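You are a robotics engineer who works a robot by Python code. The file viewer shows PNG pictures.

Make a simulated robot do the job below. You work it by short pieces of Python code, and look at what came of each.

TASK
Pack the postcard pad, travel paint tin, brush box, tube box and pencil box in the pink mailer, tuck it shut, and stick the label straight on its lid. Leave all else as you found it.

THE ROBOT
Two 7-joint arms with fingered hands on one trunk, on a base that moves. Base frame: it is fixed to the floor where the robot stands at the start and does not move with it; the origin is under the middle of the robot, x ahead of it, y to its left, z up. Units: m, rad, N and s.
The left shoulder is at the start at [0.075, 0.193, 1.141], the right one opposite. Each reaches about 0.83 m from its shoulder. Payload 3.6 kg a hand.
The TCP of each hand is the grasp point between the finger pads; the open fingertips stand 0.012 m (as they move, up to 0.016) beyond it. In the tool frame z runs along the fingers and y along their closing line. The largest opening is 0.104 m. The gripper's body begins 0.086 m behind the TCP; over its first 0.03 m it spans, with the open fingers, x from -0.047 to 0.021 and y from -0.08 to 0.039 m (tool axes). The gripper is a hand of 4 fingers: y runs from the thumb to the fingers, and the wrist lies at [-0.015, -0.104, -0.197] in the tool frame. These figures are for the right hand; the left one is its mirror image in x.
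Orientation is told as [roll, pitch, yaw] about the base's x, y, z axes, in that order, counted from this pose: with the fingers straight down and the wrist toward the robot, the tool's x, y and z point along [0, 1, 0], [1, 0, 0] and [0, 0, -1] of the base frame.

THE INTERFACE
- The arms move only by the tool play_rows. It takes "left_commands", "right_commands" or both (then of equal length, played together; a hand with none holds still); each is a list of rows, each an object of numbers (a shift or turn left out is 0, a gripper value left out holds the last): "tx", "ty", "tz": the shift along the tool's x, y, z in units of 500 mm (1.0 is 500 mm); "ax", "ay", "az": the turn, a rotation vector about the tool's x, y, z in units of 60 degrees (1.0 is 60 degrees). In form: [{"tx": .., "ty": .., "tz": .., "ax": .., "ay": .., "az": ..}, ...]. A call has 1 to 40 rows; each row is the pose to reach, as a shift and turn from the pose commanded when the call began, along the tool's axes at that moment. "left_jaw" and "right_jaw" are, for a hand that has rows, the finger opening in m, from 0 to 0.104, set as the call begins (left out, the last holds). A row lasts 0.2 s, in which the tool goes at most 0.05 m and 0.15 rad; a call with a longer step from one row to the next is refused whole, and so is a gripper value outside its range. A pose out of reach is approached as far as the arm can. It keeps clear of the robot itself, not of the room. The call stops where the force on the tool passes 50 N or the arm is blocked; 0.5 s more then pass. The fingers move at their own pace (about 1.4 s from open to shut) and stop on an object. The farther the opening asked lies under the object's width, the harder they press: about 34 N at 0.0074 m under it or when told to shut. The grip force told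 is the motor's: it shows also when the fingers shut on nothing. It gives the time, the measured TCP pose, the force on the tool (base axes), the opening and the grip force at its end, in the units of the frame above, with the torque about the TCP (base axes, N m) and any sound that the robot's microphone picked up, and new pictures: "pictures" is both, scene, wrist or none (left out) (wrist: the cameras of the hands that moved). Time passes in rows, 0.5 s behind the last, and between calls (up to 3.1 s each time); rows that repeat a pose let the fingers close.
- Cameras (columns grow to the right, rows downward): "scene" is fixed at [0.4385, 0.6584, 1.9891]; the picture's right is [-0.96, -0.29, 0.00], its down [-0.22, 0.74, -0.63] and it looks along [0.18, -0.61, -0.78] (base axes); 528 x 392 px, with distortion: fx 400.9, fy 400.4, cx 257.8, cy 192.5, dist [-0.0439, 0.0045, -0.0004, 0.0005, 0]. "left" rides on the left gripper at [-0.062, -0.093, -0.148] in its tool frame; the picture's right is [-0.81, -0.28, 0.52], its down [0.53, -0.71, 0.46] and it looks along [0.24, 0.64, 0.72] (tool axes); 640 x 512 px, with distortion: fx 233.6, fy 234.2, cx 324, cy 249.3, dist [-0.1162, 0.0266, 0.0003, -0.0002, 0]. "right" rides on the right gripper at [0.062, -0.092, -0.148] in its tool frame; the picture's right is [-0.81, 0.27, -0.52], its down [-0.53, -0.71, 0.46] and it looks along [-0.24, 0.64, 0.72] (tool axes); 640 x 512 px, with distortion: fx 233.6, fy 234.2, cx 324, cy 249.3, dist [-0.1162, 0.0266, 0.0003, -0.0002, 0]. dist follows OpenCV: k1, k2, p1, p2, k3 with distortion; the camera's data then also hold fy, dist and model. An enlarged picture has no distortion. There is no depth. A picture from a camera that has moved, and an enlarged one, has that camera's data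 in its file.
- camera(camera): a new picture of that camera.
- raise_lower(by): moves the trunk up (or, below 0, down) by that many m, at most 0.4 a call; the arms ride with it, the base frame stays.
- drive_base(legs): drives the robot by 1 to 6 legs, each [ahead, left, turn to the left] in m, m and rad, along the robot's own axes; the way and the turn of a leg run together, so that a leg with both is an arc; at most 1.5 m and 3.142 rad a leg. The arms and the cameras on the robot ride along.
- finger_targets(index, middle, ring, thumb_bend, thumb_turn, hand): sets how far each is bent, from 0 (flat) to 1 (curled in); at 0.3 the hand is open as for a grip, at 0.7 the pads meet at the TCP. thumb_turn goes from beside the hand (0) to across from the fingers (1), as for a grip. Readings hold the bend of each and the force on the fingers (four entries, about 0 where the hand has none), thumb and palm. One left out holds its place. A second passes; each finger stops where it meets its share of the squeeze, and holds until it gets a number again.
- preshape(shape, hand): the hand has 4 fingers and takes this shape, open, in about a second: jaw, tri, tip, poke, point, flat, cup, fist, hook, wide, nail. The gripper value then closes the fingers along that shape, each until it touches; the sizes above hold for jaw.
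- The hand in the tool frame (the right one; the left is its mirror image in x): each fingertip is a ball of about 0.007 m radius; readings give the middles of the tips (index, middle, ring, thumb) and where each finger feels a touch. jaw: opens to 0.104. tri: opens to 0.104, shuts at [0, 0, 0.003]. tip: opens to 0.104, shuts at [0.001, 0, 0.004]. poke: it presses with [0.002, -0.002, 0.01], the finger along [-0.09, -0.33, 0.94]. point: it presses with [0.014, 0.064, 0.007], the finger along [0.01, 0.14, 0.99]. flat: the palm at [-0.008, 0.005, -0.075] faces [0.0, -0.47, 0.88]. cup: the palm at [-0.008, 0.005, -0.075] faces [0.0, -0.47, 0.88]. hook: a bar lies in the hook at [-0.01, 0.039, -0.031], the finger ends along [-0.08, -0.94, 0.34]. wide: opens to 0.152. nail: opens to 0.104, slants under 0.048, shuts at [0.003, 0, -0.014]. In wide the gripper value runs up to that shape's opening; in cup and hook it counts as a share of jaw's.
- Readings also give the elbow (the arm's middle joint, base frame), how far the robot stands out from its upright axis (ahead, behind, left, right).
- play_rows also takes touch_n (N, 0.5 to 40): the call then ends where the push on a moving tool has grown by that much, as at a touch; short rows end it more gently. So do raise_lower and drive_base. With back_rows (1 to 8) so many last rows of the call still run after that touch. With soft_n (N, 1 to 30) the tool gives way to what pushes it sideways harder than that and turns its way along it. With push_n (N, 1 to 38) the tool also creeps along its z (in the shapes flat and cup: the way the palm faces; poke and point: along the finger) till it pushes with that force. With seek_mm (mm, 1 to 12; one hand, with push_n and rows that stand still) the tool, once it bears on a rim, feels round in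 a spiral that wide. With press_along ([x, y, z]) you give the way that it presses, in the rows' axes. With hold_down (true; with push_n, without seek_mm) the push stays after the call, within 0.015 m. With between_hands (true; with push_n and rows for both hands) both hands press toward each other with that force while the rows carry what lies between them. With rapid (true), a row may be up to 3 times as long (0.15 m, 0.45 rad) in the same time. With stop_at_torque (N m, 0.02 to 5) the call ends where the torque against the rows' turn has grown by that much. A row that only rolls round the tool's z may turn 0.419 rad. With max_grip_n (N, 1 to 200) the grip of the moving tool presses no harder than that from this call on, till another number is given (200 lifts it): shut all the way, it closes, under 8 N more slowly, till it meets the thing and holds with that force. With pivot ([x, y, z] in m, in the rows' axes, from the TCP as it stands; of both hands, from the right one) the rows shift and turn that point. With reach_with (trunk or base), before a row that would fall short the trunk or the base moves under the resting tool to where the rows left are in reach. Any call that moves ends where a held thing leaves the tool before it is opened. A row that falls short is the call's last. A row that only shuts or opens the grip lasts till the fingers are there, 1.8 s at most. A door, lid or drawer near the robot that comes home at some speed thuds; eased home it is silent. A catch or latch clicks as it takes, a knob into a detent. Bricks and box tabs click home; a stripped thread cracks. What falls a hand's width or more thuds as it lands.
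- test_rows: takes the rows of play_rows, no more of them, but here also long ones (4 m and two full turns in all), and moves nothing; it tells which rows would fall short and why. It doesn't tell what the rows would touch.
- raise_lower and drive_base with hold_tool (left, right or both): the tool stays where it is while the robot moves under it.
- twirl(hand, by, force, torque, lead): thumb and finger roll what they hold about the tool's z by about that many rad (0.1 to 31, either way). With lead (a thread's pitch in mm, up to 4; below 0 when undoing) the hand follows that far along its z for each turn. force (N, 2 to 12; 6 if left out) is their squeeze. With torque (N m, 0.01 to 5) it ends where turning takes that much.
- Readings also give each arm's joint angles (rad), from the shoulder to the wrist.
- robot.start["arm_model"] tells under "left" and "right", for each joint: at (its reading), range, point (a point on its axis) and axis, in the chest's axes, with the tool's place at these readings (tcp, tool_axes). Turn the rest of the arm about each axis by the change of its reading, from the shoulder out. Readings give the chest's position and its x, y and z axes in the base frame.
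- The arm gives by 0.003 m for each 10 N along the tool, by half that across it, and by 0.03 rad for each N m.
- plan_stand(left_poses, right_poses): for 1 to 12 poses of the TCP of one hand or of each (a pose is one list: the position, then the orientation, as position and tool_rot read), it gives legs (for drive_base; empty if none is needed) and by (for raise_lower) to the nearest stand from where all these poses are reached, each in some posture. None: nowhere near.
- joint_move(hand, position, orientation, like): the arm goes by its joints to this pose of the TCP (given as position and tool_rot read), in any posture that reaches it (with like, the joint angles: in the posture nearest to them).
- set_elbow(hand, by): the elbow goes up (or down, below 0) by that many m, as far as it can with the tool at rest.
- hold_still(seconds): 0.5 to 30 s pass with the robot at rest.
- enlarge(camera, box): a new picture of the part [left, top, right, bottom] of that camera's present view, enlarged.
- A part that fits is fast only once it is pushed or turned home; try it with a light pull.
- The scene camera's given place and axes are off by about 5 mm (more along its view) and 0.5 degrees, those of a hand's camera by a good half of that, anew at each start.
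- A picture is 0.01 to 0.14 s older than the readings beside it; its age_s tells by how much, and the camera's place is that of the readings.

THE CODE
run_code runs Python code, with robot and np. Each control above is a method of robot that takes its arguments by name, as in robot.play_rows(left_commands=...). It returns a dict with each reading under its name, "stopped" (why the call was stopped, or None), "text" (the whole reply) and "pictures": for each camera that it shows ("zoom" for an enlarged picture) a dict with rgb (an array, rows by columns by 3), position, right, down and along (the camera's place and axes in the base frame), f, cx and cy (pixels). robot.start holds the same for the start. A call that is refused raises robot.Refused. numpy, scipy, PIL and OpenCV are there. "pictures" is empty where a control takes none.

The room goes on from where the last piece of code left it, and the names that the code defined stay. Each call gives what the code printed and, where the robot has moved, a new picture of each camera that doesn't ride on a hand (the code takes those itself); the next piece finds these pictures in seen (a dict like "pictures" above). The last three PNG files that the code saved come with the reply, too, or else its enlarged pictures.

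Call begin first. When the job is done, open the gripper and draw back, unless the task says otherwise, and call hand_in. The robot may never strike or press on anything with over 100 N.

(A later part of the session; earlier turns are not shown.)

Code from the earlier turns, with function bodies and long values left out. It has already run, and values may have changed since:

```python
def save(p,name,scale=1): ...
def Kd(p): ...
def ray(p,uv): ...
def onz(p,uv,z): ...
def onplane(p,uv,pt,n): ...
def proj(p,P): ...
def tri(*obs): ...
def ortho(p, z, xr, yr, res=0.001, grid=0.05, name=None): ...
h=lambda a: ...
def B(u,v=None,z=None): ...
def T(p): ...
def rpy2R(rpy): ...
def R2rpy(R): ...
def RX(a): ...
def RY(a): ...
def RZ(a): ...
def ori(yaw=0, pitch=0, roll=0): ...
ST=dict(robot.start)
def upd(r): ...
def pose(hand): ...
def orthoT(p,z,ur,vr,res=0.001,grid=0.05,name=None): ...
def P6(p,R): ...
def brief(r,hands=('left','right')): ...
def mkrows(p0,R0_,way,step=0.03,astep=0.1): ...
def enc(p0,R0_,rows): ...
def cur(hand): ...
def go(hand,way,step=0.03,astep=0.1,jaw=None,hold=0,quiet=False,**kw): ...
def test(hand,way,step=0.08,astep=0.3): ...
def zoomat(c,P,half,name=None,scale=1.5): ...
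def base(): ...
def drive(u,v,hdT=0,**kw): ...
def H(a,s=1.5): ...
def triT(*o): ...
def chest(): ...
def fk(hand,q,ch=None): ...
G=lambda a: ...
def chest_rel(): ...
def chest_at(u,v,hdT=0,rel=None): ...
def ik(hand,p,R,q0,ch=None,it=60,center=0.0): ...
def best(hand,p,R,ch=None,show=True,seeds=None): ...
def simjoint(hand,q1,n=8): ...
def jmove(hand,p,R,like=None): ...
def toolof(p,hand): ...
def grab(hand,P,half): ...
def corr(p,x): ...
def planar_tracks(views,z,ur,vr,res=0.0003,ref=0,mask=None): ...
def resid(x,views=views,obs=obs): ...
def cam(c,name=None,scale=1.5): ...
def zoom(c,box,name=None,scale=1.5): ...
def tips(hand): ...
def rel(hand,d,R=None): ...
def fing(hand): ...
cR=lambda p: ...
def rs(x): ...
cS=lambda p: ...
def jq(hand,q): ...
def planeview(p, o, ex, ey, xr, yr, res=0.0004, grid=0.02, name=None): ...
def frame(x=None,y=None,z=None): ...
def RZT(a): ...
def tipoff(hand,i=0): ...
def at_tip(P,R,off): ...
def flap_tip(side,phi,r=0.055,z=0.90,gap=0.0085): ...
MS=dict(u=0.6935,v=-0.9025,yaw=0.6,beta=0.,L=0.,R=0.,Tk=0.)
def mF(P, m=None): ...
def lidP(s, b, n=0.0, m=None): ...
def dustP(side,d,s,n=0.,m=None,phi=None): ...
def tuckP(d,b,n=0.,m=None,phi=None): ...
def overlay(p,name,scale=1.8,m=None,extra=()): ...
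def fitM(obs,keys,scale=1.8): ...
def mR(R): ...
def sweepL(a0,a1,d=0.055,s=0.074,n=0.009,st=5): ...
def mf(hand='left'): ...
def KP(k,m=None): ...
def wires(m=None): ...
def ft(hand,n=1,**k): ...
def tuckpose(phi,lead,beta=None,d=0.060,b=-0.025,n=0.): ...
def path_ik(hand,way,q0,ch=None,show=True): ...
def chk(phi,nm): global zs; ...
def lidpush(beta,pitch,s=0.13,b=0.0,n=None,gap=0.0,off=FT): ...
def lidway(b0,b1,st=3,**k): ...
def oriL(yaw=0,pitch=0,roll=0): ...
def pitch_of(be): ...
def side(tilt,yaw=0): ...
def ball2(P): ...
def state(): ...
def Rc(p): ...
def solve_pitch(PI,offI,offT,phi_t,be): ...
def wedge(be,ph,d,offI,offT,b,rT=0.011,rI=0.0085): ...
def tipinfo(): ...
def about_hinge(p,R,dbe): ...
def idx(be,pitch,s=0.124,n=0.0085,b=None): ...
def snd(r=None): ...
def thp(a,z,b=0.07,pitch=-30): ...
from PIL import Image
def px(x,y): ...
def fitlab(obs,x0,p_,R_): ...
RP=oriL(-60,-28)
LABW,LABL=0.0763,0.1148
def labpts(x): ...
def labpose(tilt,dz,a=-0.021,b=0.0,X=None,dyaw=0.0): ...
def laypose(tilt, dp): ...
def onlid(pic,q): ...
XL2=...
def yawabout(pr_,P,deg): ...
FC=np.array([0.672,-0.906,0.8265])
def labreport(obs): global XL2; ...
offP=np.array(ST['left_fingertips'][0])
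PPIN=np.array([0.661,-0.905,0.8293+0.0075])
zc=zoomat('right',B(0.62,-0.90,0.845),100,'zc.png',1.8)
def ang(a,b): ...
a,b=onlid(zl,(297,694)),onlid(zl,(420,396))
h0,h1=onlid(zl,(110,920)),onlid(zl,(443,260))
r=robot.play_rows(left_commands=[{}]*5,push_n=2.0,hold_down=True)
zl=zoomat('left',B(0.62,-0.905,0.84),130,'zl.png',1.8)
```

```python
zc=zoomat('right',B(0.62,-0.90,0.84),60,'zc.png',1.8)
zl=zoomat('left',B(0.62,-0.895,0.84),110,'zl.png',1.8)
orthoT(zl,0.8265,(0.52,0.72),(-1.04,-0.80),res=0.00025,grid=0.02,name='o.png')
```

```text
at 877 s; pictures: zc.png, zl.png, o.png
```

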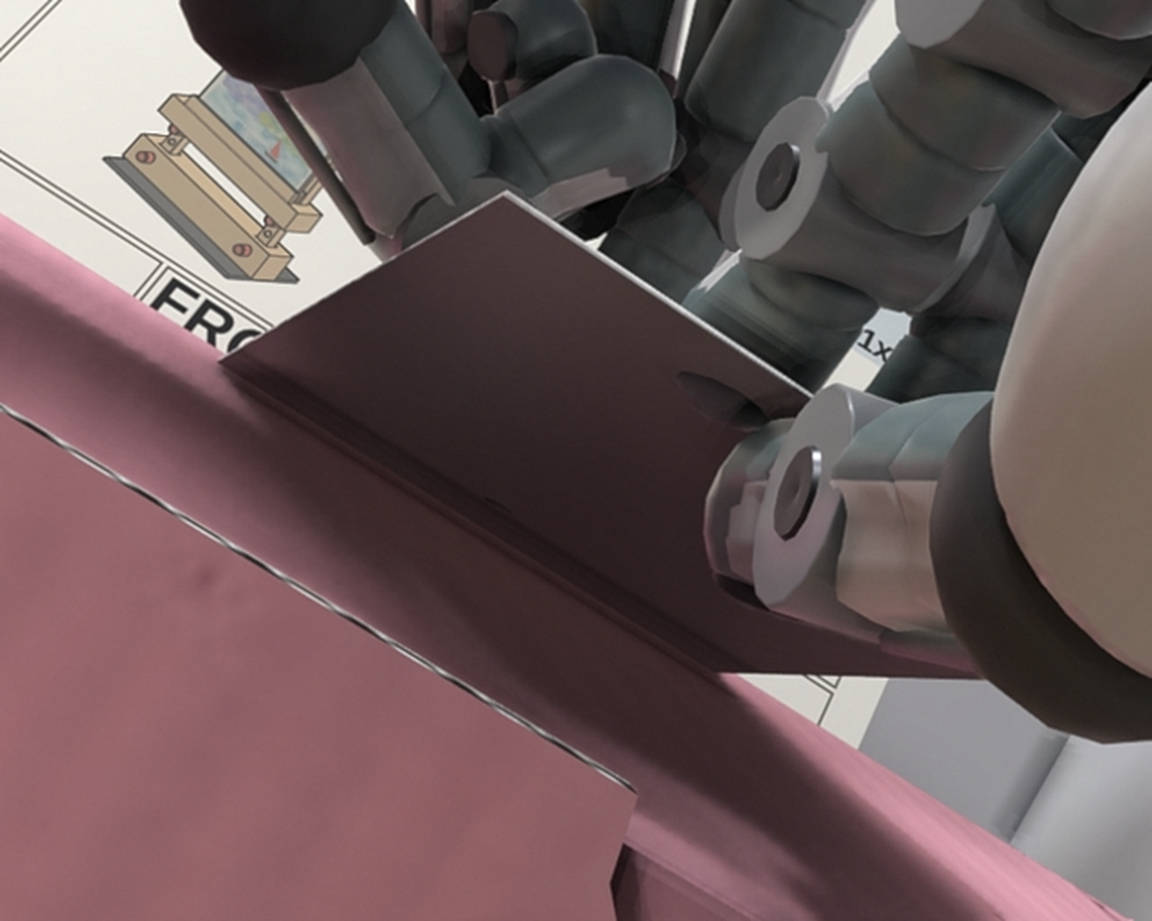

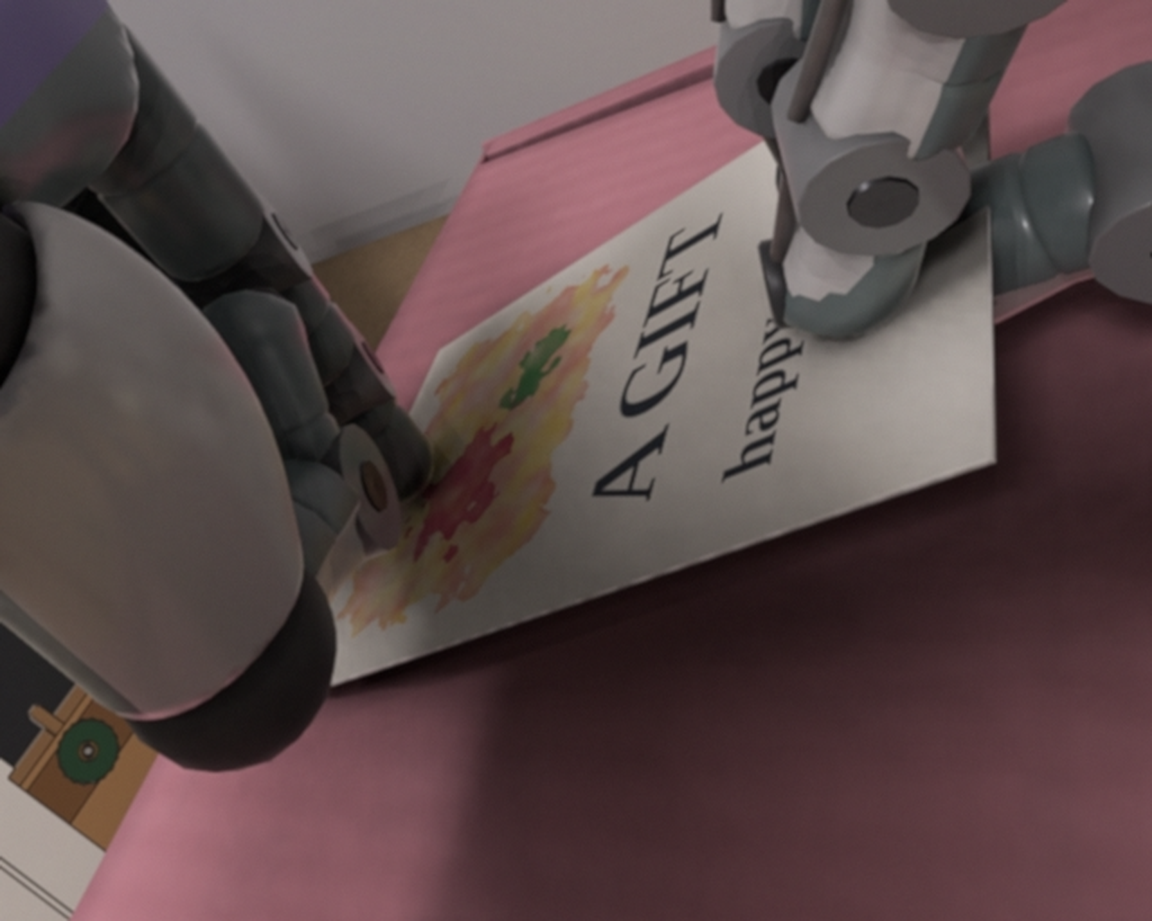

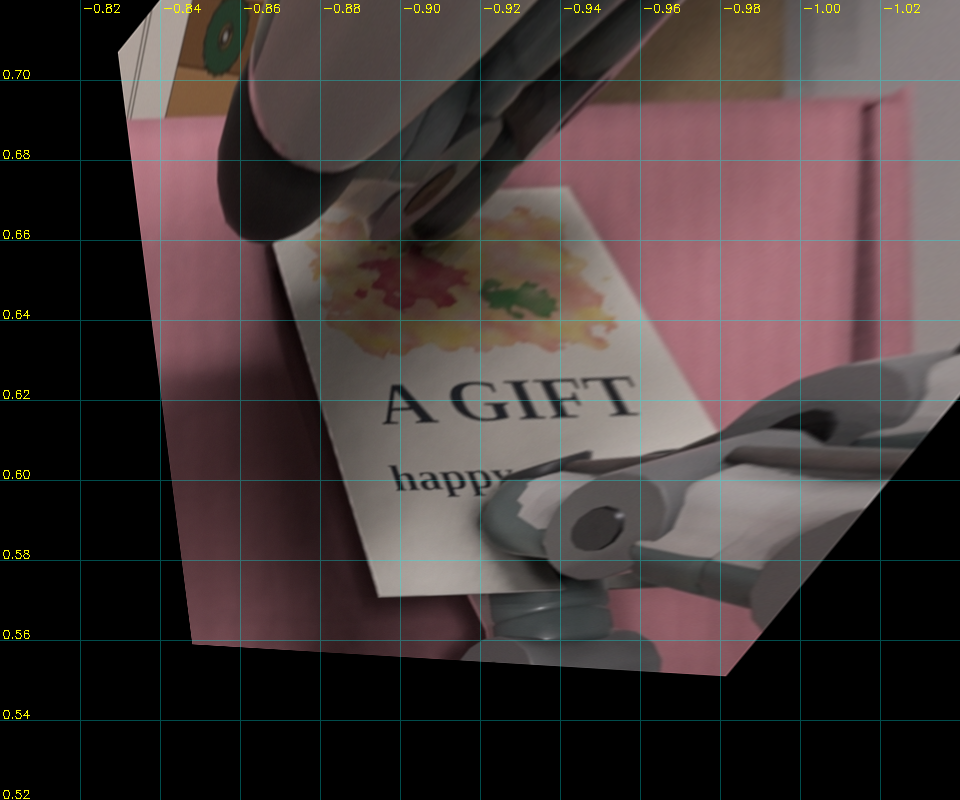

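```python
ft('right',1,index=0.55,middle=0.55); mf('right'); print(tips('right'))
zl=zoomat('left',B(0.62,-0.895,0.84),110,'zl0.png',1.8)
go('right',rel('right',(-0.012,0,-0.004)),step=0.002,touch_n=3,quiet=True); mf('right'); mf('left')
zl=zoomat('left',B(0.62,-0.895,0.84),110,'zl1.png',1.8)
go('right',rel('right',(-0.024,-0.0005,-0.001)),step=0.002,touch_n=3,hold=3); mf('right'); mf('left'); print(tips('left')[0])
zl=zoomat('left',B(0.61,-0.895,0.83),150,'zl.png',1.8)
```

```text
{'index': 0.55, 'middle': 0.55} [[0.012, 0.015, 0.005], [-0.008, 0.017, 0.004], [-0.025, -0.004, -0.066], [-0.0, -0.008, 0.004]] [0.62, 0.63, 1.0, 0.71, 1.0]
  meanF [-0.53  0.02 -0.51] ff [0.0, 0.0, 0.1, 0.1, 0.2, 0.0] touch [[0.0085, -0.0011, 0.0047], [-0.0094, -0.0015, 0.005], None, [0.0002, -0.0035, 0.0013]]
[[ 0.5817 -0.8933  0.8641]
 [ 0.5832 -0.9127  0.8672]
 [ 0.512  -0.9317  0.8839]
 [ 0.5705 -0.9069  0.845 ]]
  meanF [-0.53  0.02 -0.51] ff [0.0, 0.0, 0.0, 0.1, 0.1, 0.0] touch [[0.0085, -0.0011, 0.0047], [-0.0094, -0.0015, 0.005], None, [0.0002, -0.0035, 0.0013]]
  meanF [ 1.49 -0.6   3.56] ff [0.1, 0.0, 0.0, 0.0, 0.0, 0.0] touch [[-0.0053, -0.0104, 0.0052], None, None, None]
t=884.0 stopped=None
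 right T=[ 0.5342 -0.9081  0.8491] rpyT=[ -5.2 -60.7   6.8] F_T=[-0.4  0.2  0.2] M=[0.   0.02 0.03] open=0.0200 grip=0.1 elbowT=[ 0.059 -1.046  0.929] q=[ 0.65  0.85 -0.74  1.88 -1.48 -0.55  2.15]
 extra: {'left_mean force': [-0.27, 0.33, 1.85], 'left_still pressing with': 2, 'left_touch': [[-0.0016, -0.0022, 0.0086], None, None, None], 'right_mean force': [0.18, -0.19, -0.06], "right joints allow a turn about the tool's z of": [3.316, -1.92]}
  meanF [ 0.15 -0.22 -0.06] ff [0.1, 0.0, 0.0, 0.0, 0.0, 0.1] touch [[0.0085, -0.0011, 0.0047], [-0.0094, -0.0015, 0.005], None, [0.0002, -0.0035, 0.0013]]
  meanF [-0.21  0.37  1.85] ff [1.9, 0.1, 0.0, 0.0, 0.0, 0.0] touch [[-0.0016, -0.0022, 0.0086], None, None, None]
[ 0.6604 -0.9037  0.8317]
at 884 s; pictures: scene, zl0.png, zl1.png, zl.png
```

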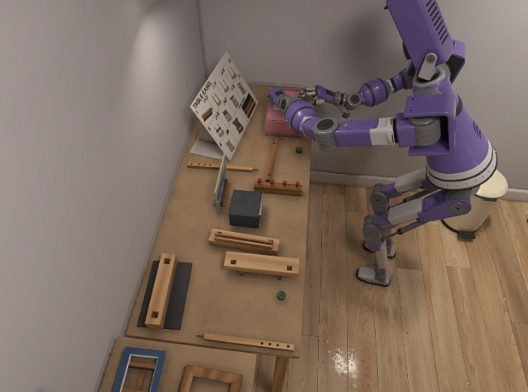

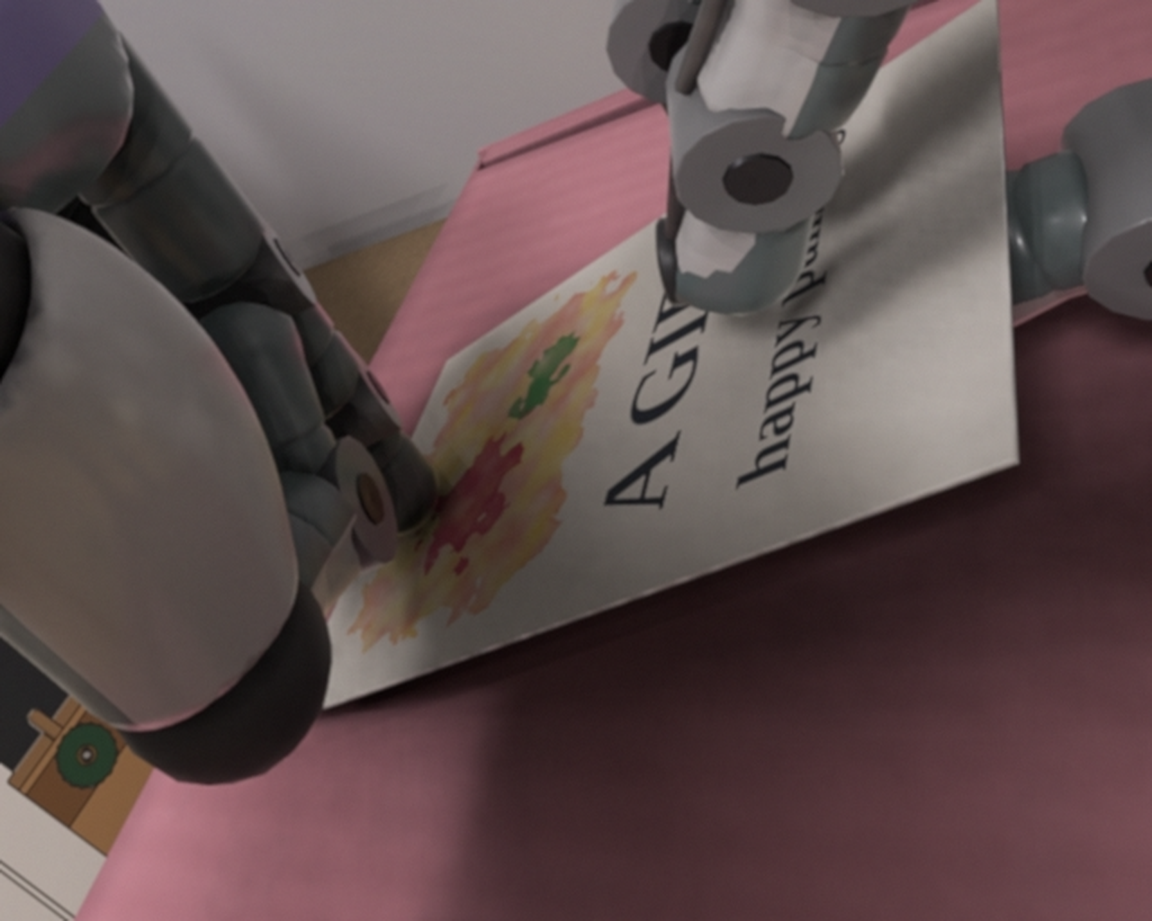

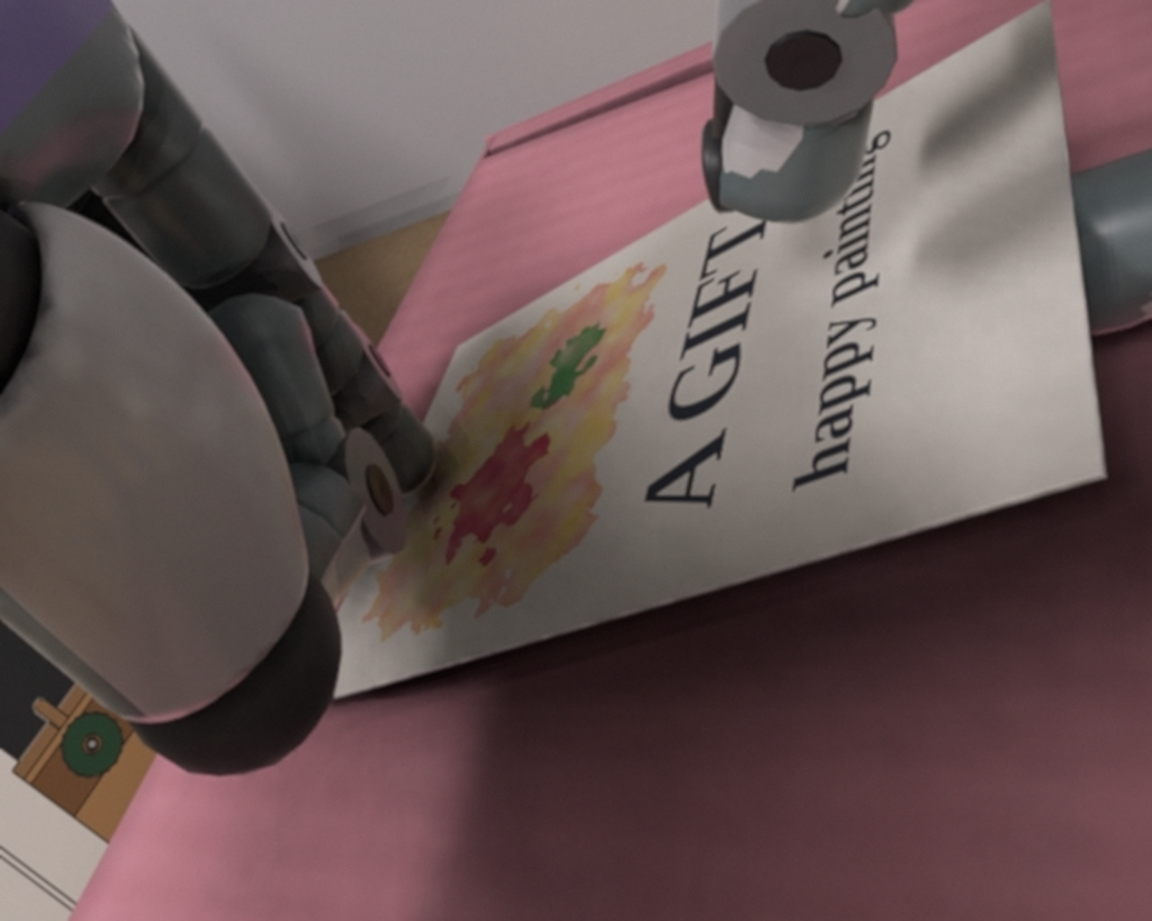

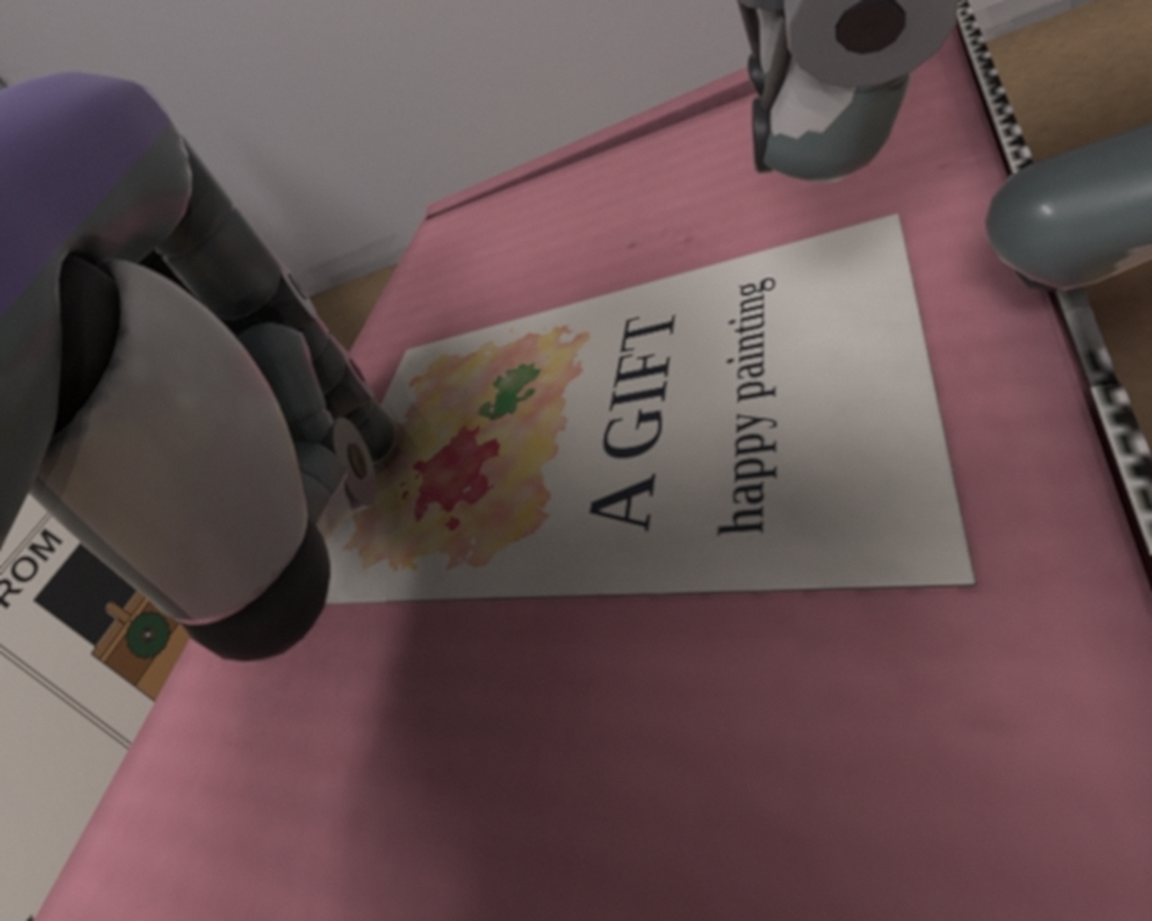

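```python
go('right',rel('right',(-0.01,0,0.04)),step=0.01,quiet=True)
go('right',[(B(0.54,-0.95,0.93),oriL(0,-30)),(B(0.56,-0.98,0.95),oriL(0,-3))],step=0.02,astep=0.08)
def lidview(pic,name,res=0.00025):
    y=np.radians(MS['yaw']); s3=np.sin(np.radians(3))
    o=B(*mF([0,0,0.8278])); ex=B(np.sin(y),-np.cos(y),0); ey=B(np.cos(y)*np.sqrt(1-s3*s3),np.sin(y)*np.sqrt(1-s3*s3),s3)
    return planeview(pic,o,ex,ey,(-0.13,0.13),(-0.175,0.015),res=res,grid=0.02,name=name)
zc=zoomat('right',B(0.615,-0.90,0.825),135)
_=lidview(zc,'o.png'); save(zc,'zc.png',1.5)
```

```text
t=888.4 stopped=None
 right T=[ 0.5589 -0.9797  0.9509] rpyT=[ 0.1 -2.9  0.4] F_T=[ 0.4 -0.8  0.7] M=[-0.    0.04  0.01] open=0.0200 grip=0.1 elbowT=[ 0.178 -1.105  1.091] q=[ 1.74  1.   -1.12  1.78  1.09 -1.14  0.52]
 extra: {'left_still pressing with': 2, 'left_touch': [[-0.0016, -0.0007, 0.0084], None, None, None], "right joints allow a turn about the tool's z of": [2.793, -1.92]}
at 888 s; pictures: scene, o.png, zc.png
```

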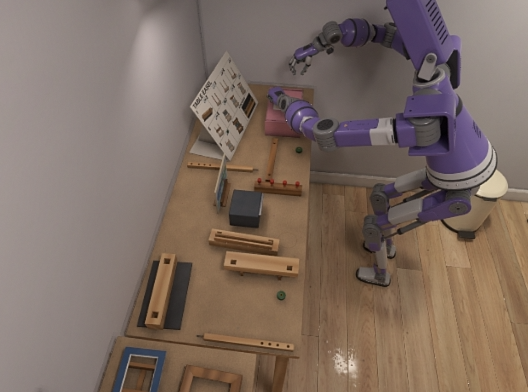

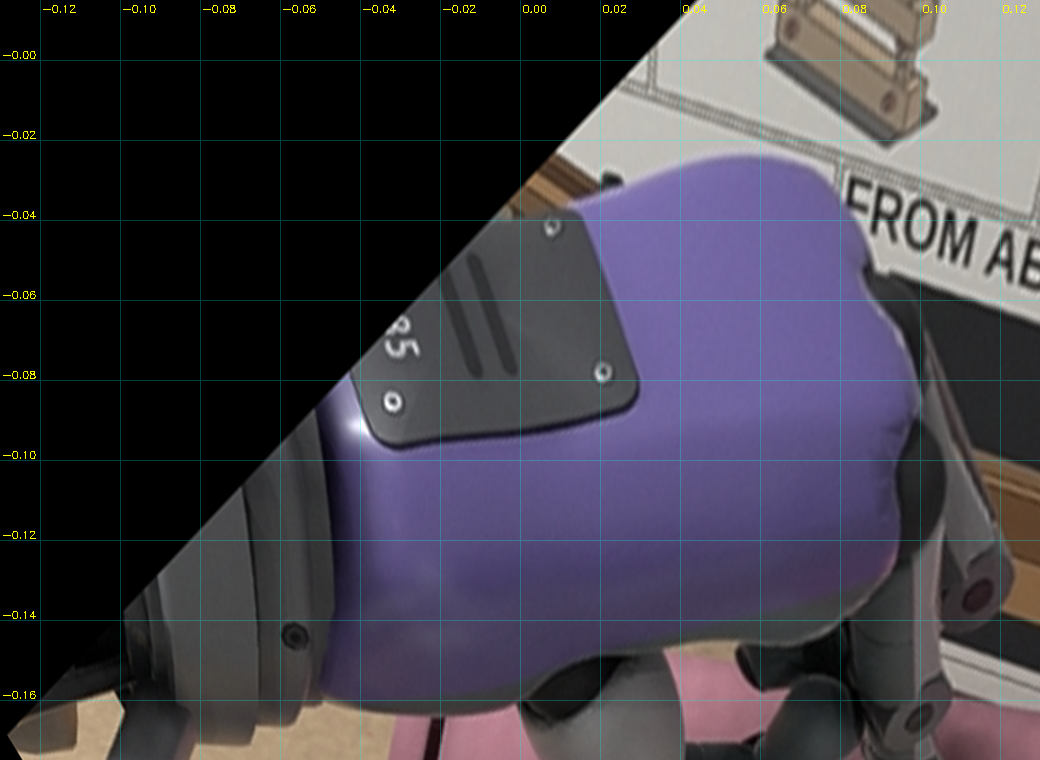

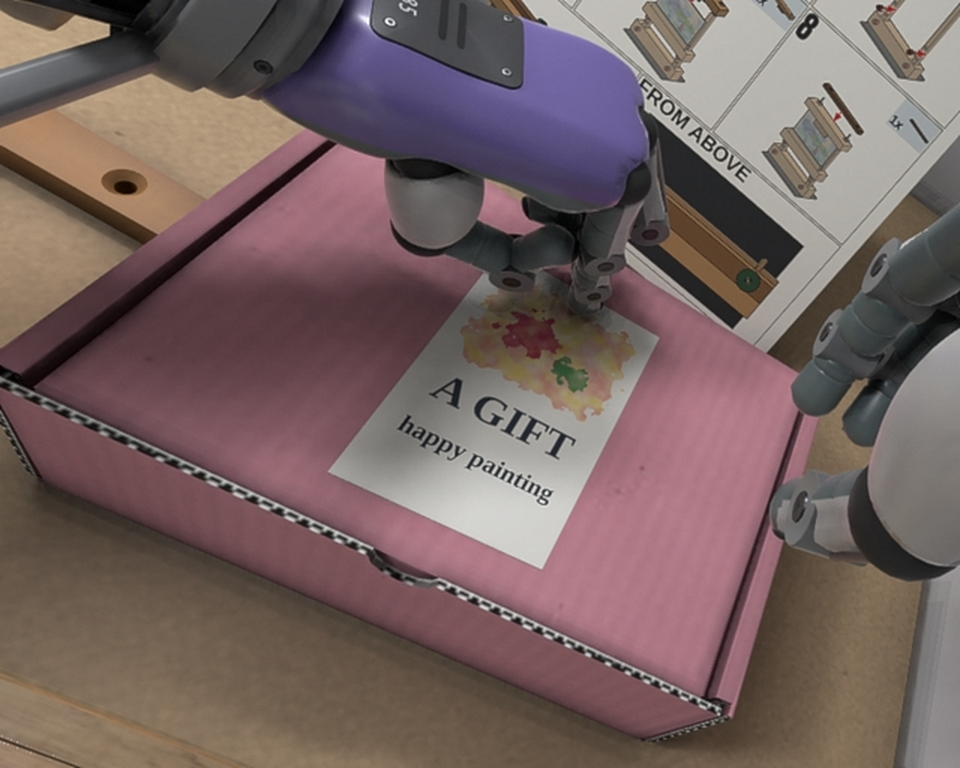

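```python
def lidview(pic,name,res=0.00025):
    y=np.radians(MS['yaw']); s3=np.sin(np.radians(3))
    o=mF([0,0,0.8278]); ex=np.array([np.sin(y),-np.cos(y),0]); ey=np.array([np.cos(y)*np.sqrt(1-s3*s3),np.sin(y)*np.sqrt(1-s3*s3),s3])
    return planeview(pic,o,ex,ey,(-0.13,0.13),(-0.175,0.015),res=res,grid=0.02,name=name)
_=lidview(zc,'o.png')
r=robot.set_elbow(hand='right',by=-0.06); upd(r); print(T(np.array(ST['right_elbow'])),ST['right_force'],r['stopped']); mf('left')
```

```text
[ 0.1896 -1.0851  1.0345] [0.1, -1.0, -0.5] None
  meanF [-0.21  0.37  1.85] ff [1.9, 0.0, 0.1, 0.1, 0.0, 0.0] touch [[-0.002, -0.0024, 0.008], None, None, None]
at 890 s; pictures: scene, o.png
```

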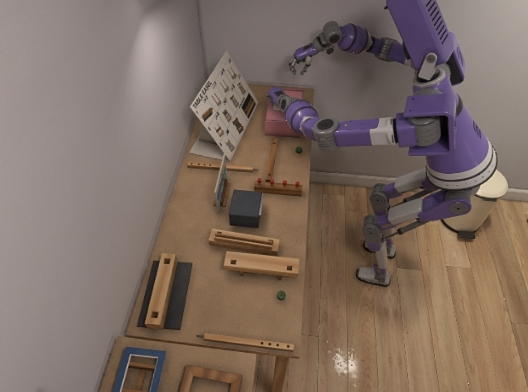

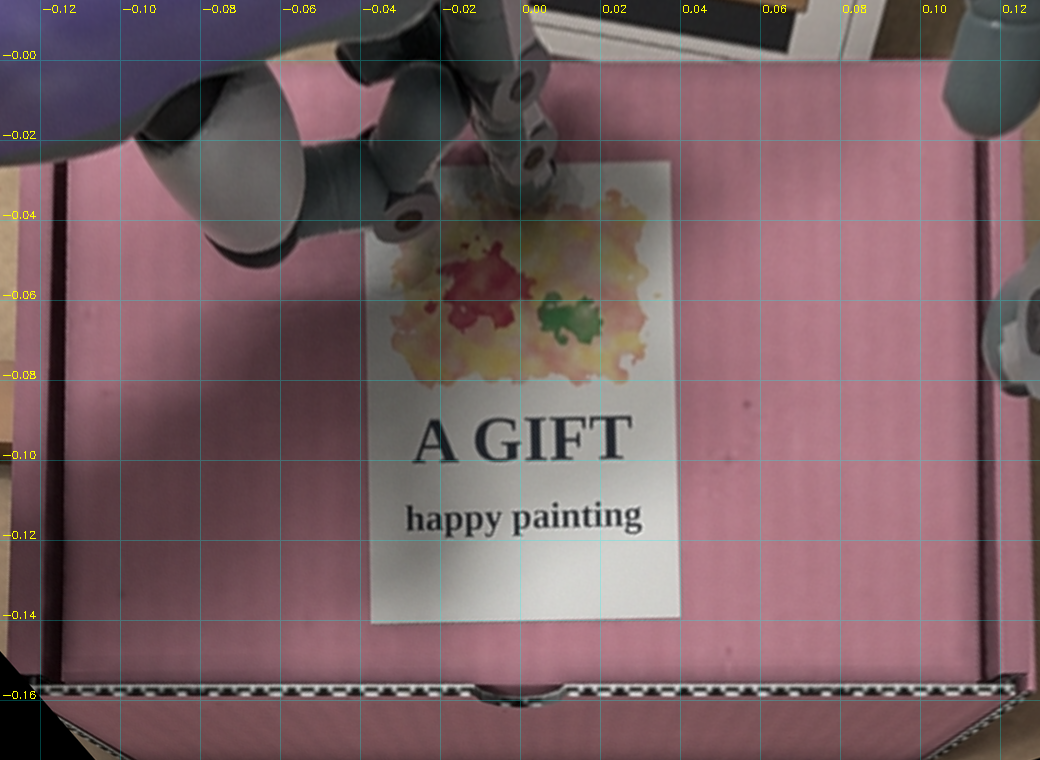

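```python
def lidz(a): return 0.8278+a*np.sin(np.radians(3))+0.0004
def over(a,b,h): return at_tip(mF([a,b,lidz(a)+0.006+h]),RP,offP)
def press(a,b,F=6.0):
    go('left',[over(a,b,0.012),over(a,b,0.004)],step=0.012,touch_n=3,quiet=True)
    go('left',[over(a,b,-0.006)],step=0.0015,touch_n=2,quiet=True)
    r=robot.play_rows(left_commands=[{}]*7,push_n=F,press_along=list(cur('left')[1].T@np.array([0,0,-1.]))); upd(r)
    t=tips('left')[0]; q,bb=ball2(t); print((a,b),'F',ST['left_mean force'],'ff',ST['left_finger forces'],'tip a %.4f b %.4f gap %.4f'%(q[0],bb,t[2]-lidz(q[0])),r['stopped'],[l for l in r['text'].split('\n') if 'sound' in l or 'hear' in l])
    go('left',rel('left',(0,0,0.014)),step=0.005,quiet=True)
go('left',rel('left',(0,0,0.014)),step=0.005,quiet=True)
try:
    press(-0.0825,0.0)
except robot.Refused as e: print('refused',e)
zc=zoomat('right',B(0.615,-0.90,0.825),135); _=lidview(zc,'o.png')
```

```text
t=895.0 stopped=stopped in row 5 (left hand): the force on the tool changed by as much as was asked; the commanded pose now lies on the row's line, as far along as the tool got
 left T=[ 0.6105 -0.902   0.8321] rpyT=[ -0.1 -28.  -59.6] F_T=[-0.1 -0.4  1.6] M=[0.01 0.02 0.01] open=0.0000 grip=0.1 elbowT=[ 0.419 -0.467  0.988] q=[ 1.53  0.21 -1.33  1.29  0.53 -0.44  0.55]
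 extra: {'left_touch': [[-0.0019, -0.0015, 0.0079], None, None, None], "left joints allow a turn about the tool's z of": [0.175, -2.094], 'stopped in row 5 (left hand)': "the force on the tool changed by as much as was asked; the commanded pose now lies on the row's line, as far along as the tool got"}
(-0.0825, 0.0) F [-0.05, 0.65, 4.84] ff [6.5, 0.0, 0.0, 0.0, 0.0, 0.1] tip a -0.0839 b -0.0018 gap 0.0069 None []
at 898 s; pictures: scene, o.png
```

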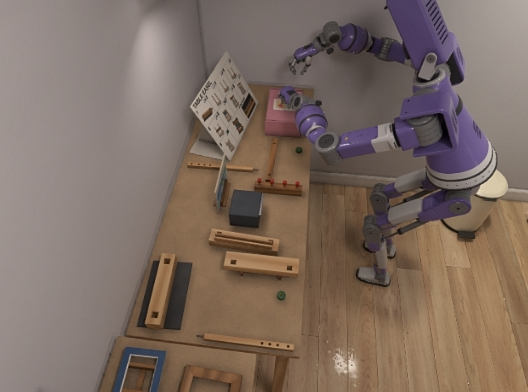

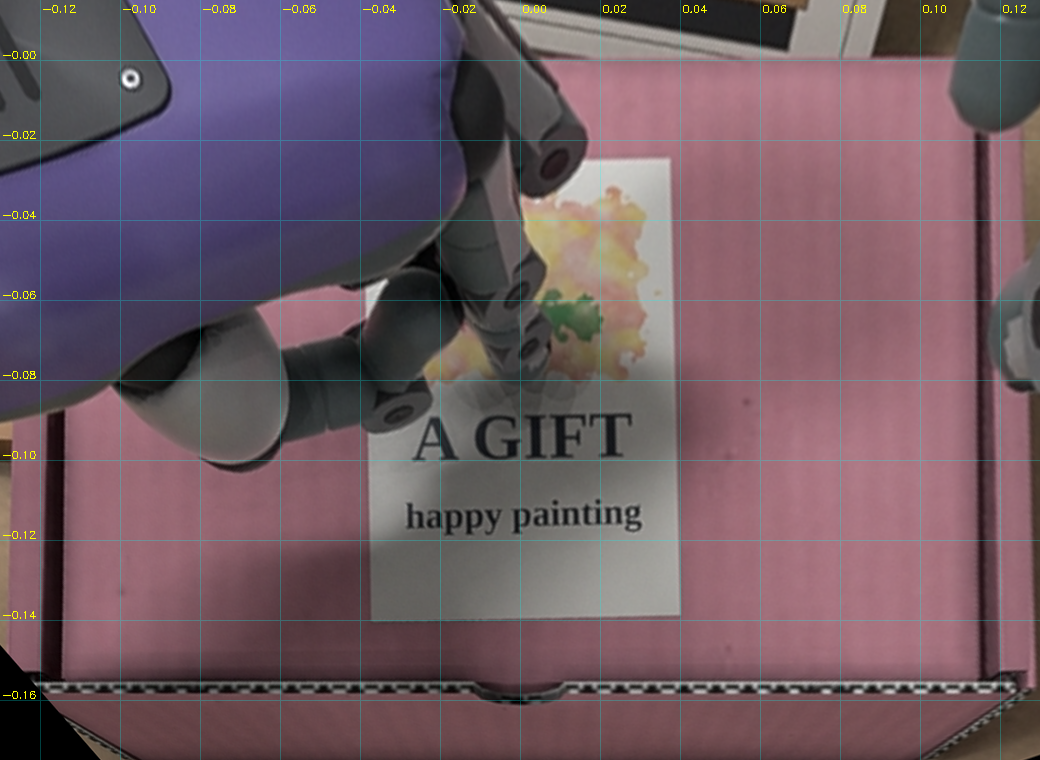

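```python
import io,contextlib
def qpress(a,b,F=6.5):
    buf=io.StringIO()
    with contextlib.redirect_stdout(buf): press(a,b,F)
    print(buf.getvalue().strip().split('\n')[-1])
rows=[-0.036,-0.059,-0.0825,-0.106,-0.129]
for i,a in enumerate(rows):
    bs=[0.028,0.0,-0.027] if i%2==0 else [-0.027,0.0,0.028]
    for b in bs:
        if a==-0.0825 and b==0: continue
        qpress(a,b)
go('left',rel('left',(0,0.0,0.03)),step=0.015,quiet=True)
go('left',[(B(0.64,-0.72,0.90),RP)],step=0.03)
zc=zoomat('right',B(0.615,-0.90,0.825),135); _=lidview(zc,'o.png')
```

```text
(-0.036, 0.028) F [-0.92, 0.68, 5.26] ff [6.2, 0.1, 0.1, 0.0, 0.0, 0.1] tip a -0.0340 b 0.0282 gap 0.0047 None []
(-0.036, 0.0) F [-0.68, 0.63, 5.38] ff [6.0, 0.0, 0.0, 0.1, 0.1, 0.1] tip a -0.0367 b 0.0014 gap 0.0057 None []
(-0.036, -0.027) F [-0.54, 0.96, 5.19] ff [6.5, 0.0, 0.0, 0.0, 0.0, 0.0] tip a -0.0364 b -0.0265 gap 0.0042 None []
(-0.059, -0.027) F [-0.02, 0.8, 5.02] ff [6.5, 0.1, 0.1, 0.0, 0.0, 0.0] tip a -0.0597 b -0.0246 gap 0.0043 None []
(-0.059, 0.0) F [-0.82, 0.13, 5.25] ff [6.7, 0.0, 0.1, 0.1, 0.0, 0.1] tip a -0.0593 b 0.0000 gap 0.0043 None []
(-0.059, 0.028) F [-0.13, 0.89, 5.24] ff [6.5, 0.0, 0.1, 0.1, 0.1, 0.1] tip a -0.0588 b 0.0291 gap 0.0064 None []
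(-0.0825, 0.028) F [-0.37, 0.71, 5.31] ff [6.2, 0.0, 0.1, 0.0, 0.0, 0.1] tip a -0.0823 b 0.0296 gap 0.0060 None []
(-0.0825, -0.027) F [-0.01, 0.58, 4.96] ff [5.6, 0.0, 0.0, 0.1, 0.0, 0.0] tip a -0.0841 b -0.0278 gap 0.0061 None []
(-0.106, -0.027) F [-1.3, 0.41, 5.34] ff [6.6, 0.0, 0.0, 0.0, 0.0, 0.1] tip a -0.1061 b -0.0263 gap 0.0061 None []
(-0.106, 0.0) F [-0.43, 1.05, 4.74] ff [6.0, 0.0, 0.1, 0.0, 0.0, 0.0] tip a -0.1060 b -0.0006 gap 0.0046 None []
(-0.106, 0.028) F [-0.44, 0.69, 5.22] ff [6.3, 0.1, 0.0, 0.0, 0.0, 0.1] tip a -0.1085 b 0.0267 gap 0.0064 None []
(-0.129, 0.028) F [-0.66, 0.75, 4.99] ff [6.2, 0.0, 0.0, 0.0, 0.0, 0.0] tip a -0.1290 b 0.0298 gap 0.0057 None []
(-0.129, 0.0) F [-0.01, 0.66, 5.63] ff [6.9, 0.0, 0.0, 0.1, 0.1, 0.0] tip a -0.1279 b -0.0005 gap 0.0060 None []
(-0.129, -0.027) F [-0.85, 1.21, 5.02] ff [6.2, 0.0, 0.0, 0.0, 0.1, 0.1] tip a -0.1312 b -0.0257 gap 0.0072 None []
t=983.9 stopped=None
 left T=[ 0.6403 -0.7216  0.8975] rpyT=[ -0.1 -27.8 -59.7] F_T=[ 0.3  0.1 -0.1] M=[-0.01  0.01 -0.01] open=0.0000 grip=0.0 elbowT=[ 0.407 -0.314  1.03 ] q=[ 1.56  0.75 -1.22  1.69  1.06 -0.46  0.14]
 extra: {"left joints allow a turn about the tool's z of": [0.0, -2.443]}
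at 984 s; pictures: scene, o.png
```

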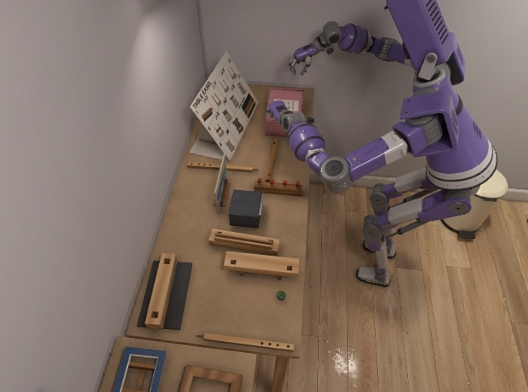

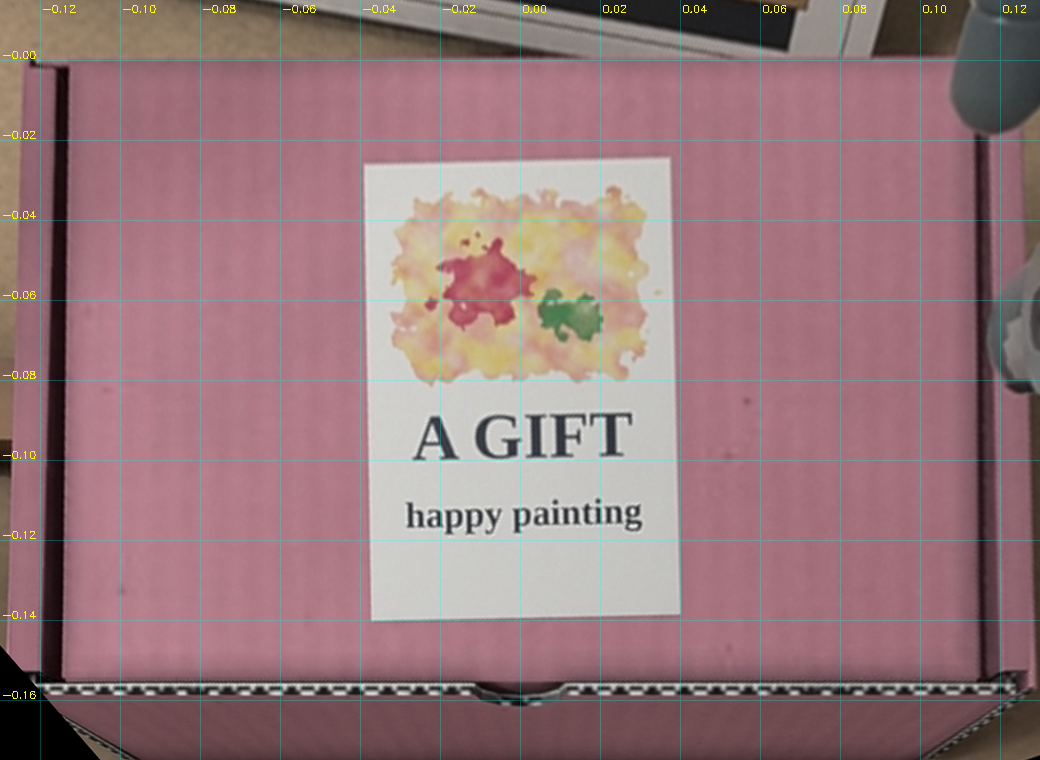

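```python
go('left',[over(-0.0825,0.0,0.04)],step=0.03,quiet=True)
qpress(-0.0825,0.0,10.0)
go('left',[over(-0.0825,0.0,0.003)],step=0.005,quiet=True)
with contextlib.redirect_stdout(io.StringIO()): go('left',[over(-0.0825,0.0,-0.006)],step=0.001,touch_n=1,quiet=True)
Rn=cur('left')[1]; dn=list(Rn.T@np.array([0,0,-1.])); d=Rn.T@B(0,1,0)
r=robot.play_rows(left_commands=[{}]*4,push_n=1.5,press_along=dn); upd(r); t0_=tips('left')[0]; print(ST['left_mean force'],ST['left_finger forces'])
rows=[dict(zip(('tx','ty','tz'),map(float,d*s/0.5))) for s in np.arange(0.001,0.0121,0.001)]
r=robot.play_rows(left_commands=rows+rows[-1:]*2,push_n=1.5,press_along=dn); upd(r); print(tips('left')[0]-t0_,ST['left_mean force'],ST['left_finger forces'],r['stopped'])
go('left',rel('left',(0,0,0.02)),step=0.005,quiet=True)
go('left',[(B(0.62,-0.85,0.89),RP),(B(0.64,-0.72,0.90),RP)],step=0.03,quiet=True)
zc=zoomat('right',B(0.615,-0.90,0.825),135); _=lidview(zc,'o.png')
```

```text
off target by 0.0085
[-0.3, -0.02, 0.93] [1.4, 0.0, 0.1, 0.1, 0.0, 0.0]
[0.0018 0.014  0.0006] [0.07, -0.9, 1.44] [1.5, 0.1, 0.0, 0.0, 0.0, 0.0] None
at 1001 s; pictures: scene, o.png
```

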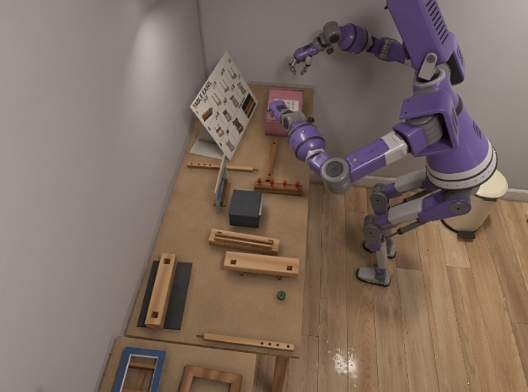

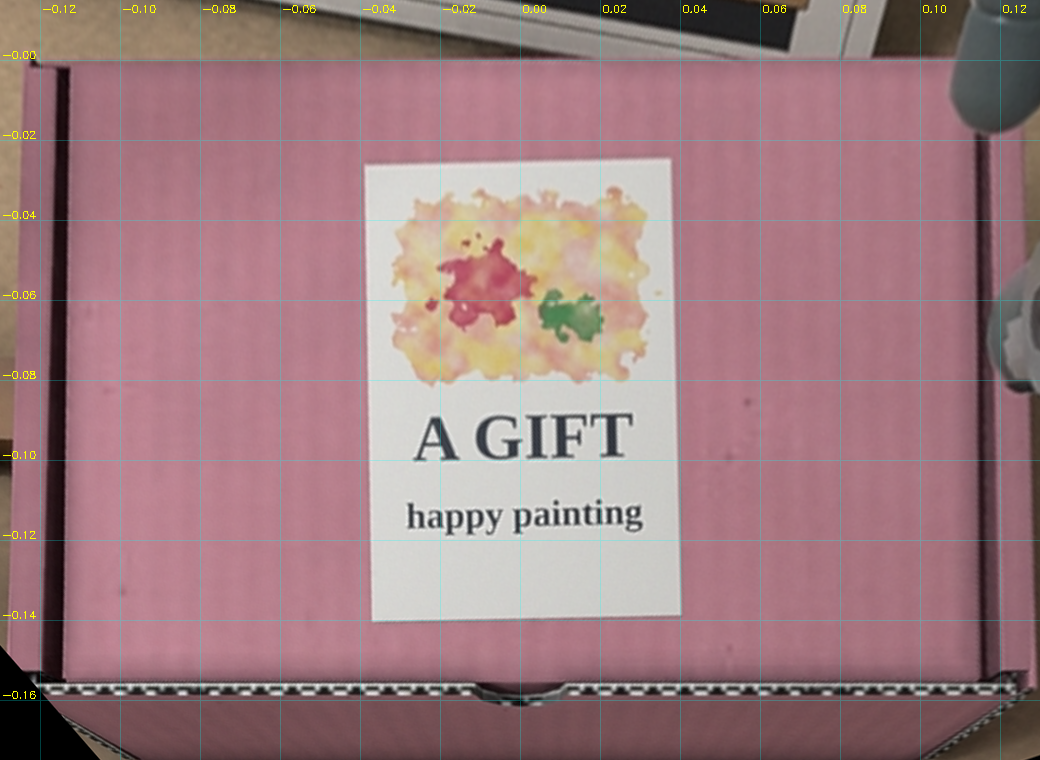

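```python
go('left',[(B(0.64,-0.66,0.97),oriL(-45,-30))],step=0.03,quiet=True)
go('right',[(B(0.58,-0.88,0.97),oriL(-5,-25))],step=0.025,astep=0.08)
for h in ('left','right'):
    r=robot.preshape(shape='jaw',hand=h); upd(r)
r=robot.play_rows(left_commands=[{}]*5,right_commands=[{}]*5,left_jaw=0.104,right_jaw=0.104); upd(r)
zc=zoomat('right',B(0.60,-0.90,0.80),130,'zc.png',1.6)
drive(-0.27,-0.50,-8)
r=robot.hold_still(seconds=10); upd(r); print(ST['left_opening'],ST['right_opening'],T(pose('left')[0]),T(pose('right')[0]))
now=robot.camera(camera='scene')['pictures']['scene']['rgb']; st=robot.start['pictures']['scene']['rgb']
Image.fromarray(np.hstack([st[30:392,100:340],now[30:392,100:340]])).resize((1200,905),Image.LANCZOS).save('cmp.png')
z8=zoom('scene',[250,75,320,145],'z8.png',1.8)
```

```text
t=1003.6 stopped=None
 right T=[ 0.5775 -0.8797  0.9711] rpyT=[ -0.1 -25.2  -4.5] F_T=[ 0.3  0.  -1.1] M=[ 0.05  0.04 -0.02] open=0.0200 grip=0.1 elbowT=[ 0.197 -1.053  0.986] q=[ 1.29  0.73 -0.73  2.11  0.37 -1.27  0.81]
 extra: {"right joints allow a turn about the tool's z of": [1.047, -3.84]}
t=1010.3 stopped=None
 left T=[ 0.3377 -0.4885  0.9701] rpyT=[  0.1 -29.7 -39.8] F_T=[ 0.1  0.2 -0.2] M=[-0.02  0.02  0.01] open=0.0986 grip=0.0 elbowT=[ 0.042 -0.121  1.033] q=[ 1.45  0.88 -0.96  1.98  0.72 -0.74  0.56]
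 right T=[ 0.2991 -0.7128  0.9705] rpyT=[ -0.1 -25.    1.1] F_T=[-0.7 -0.1 -0.6] M=[-0.   -0.01 -0.01] open=0.0967 grip=0.1 elbowT=[-0.063 -0.92   0.986] q=[ 1.29  0.74 -0.73  2.11  0.37 -1.27  0.81]
base T [-0.2717 -0.5006] headingT -8.0 stands out [0.67, 0.264, 0.495, 0.463] chestT [-0.2148 -0.5077  1.1562] tilt 29.7 travel [-0.38, 0.156]
0.0986 0.0967 [ 0.3377 -0.4883  0.9701] [ 0.299  -0.7126  0.9704]
at 1021 s; pictures: scene, zc.png, cmp.png, z8.png
```

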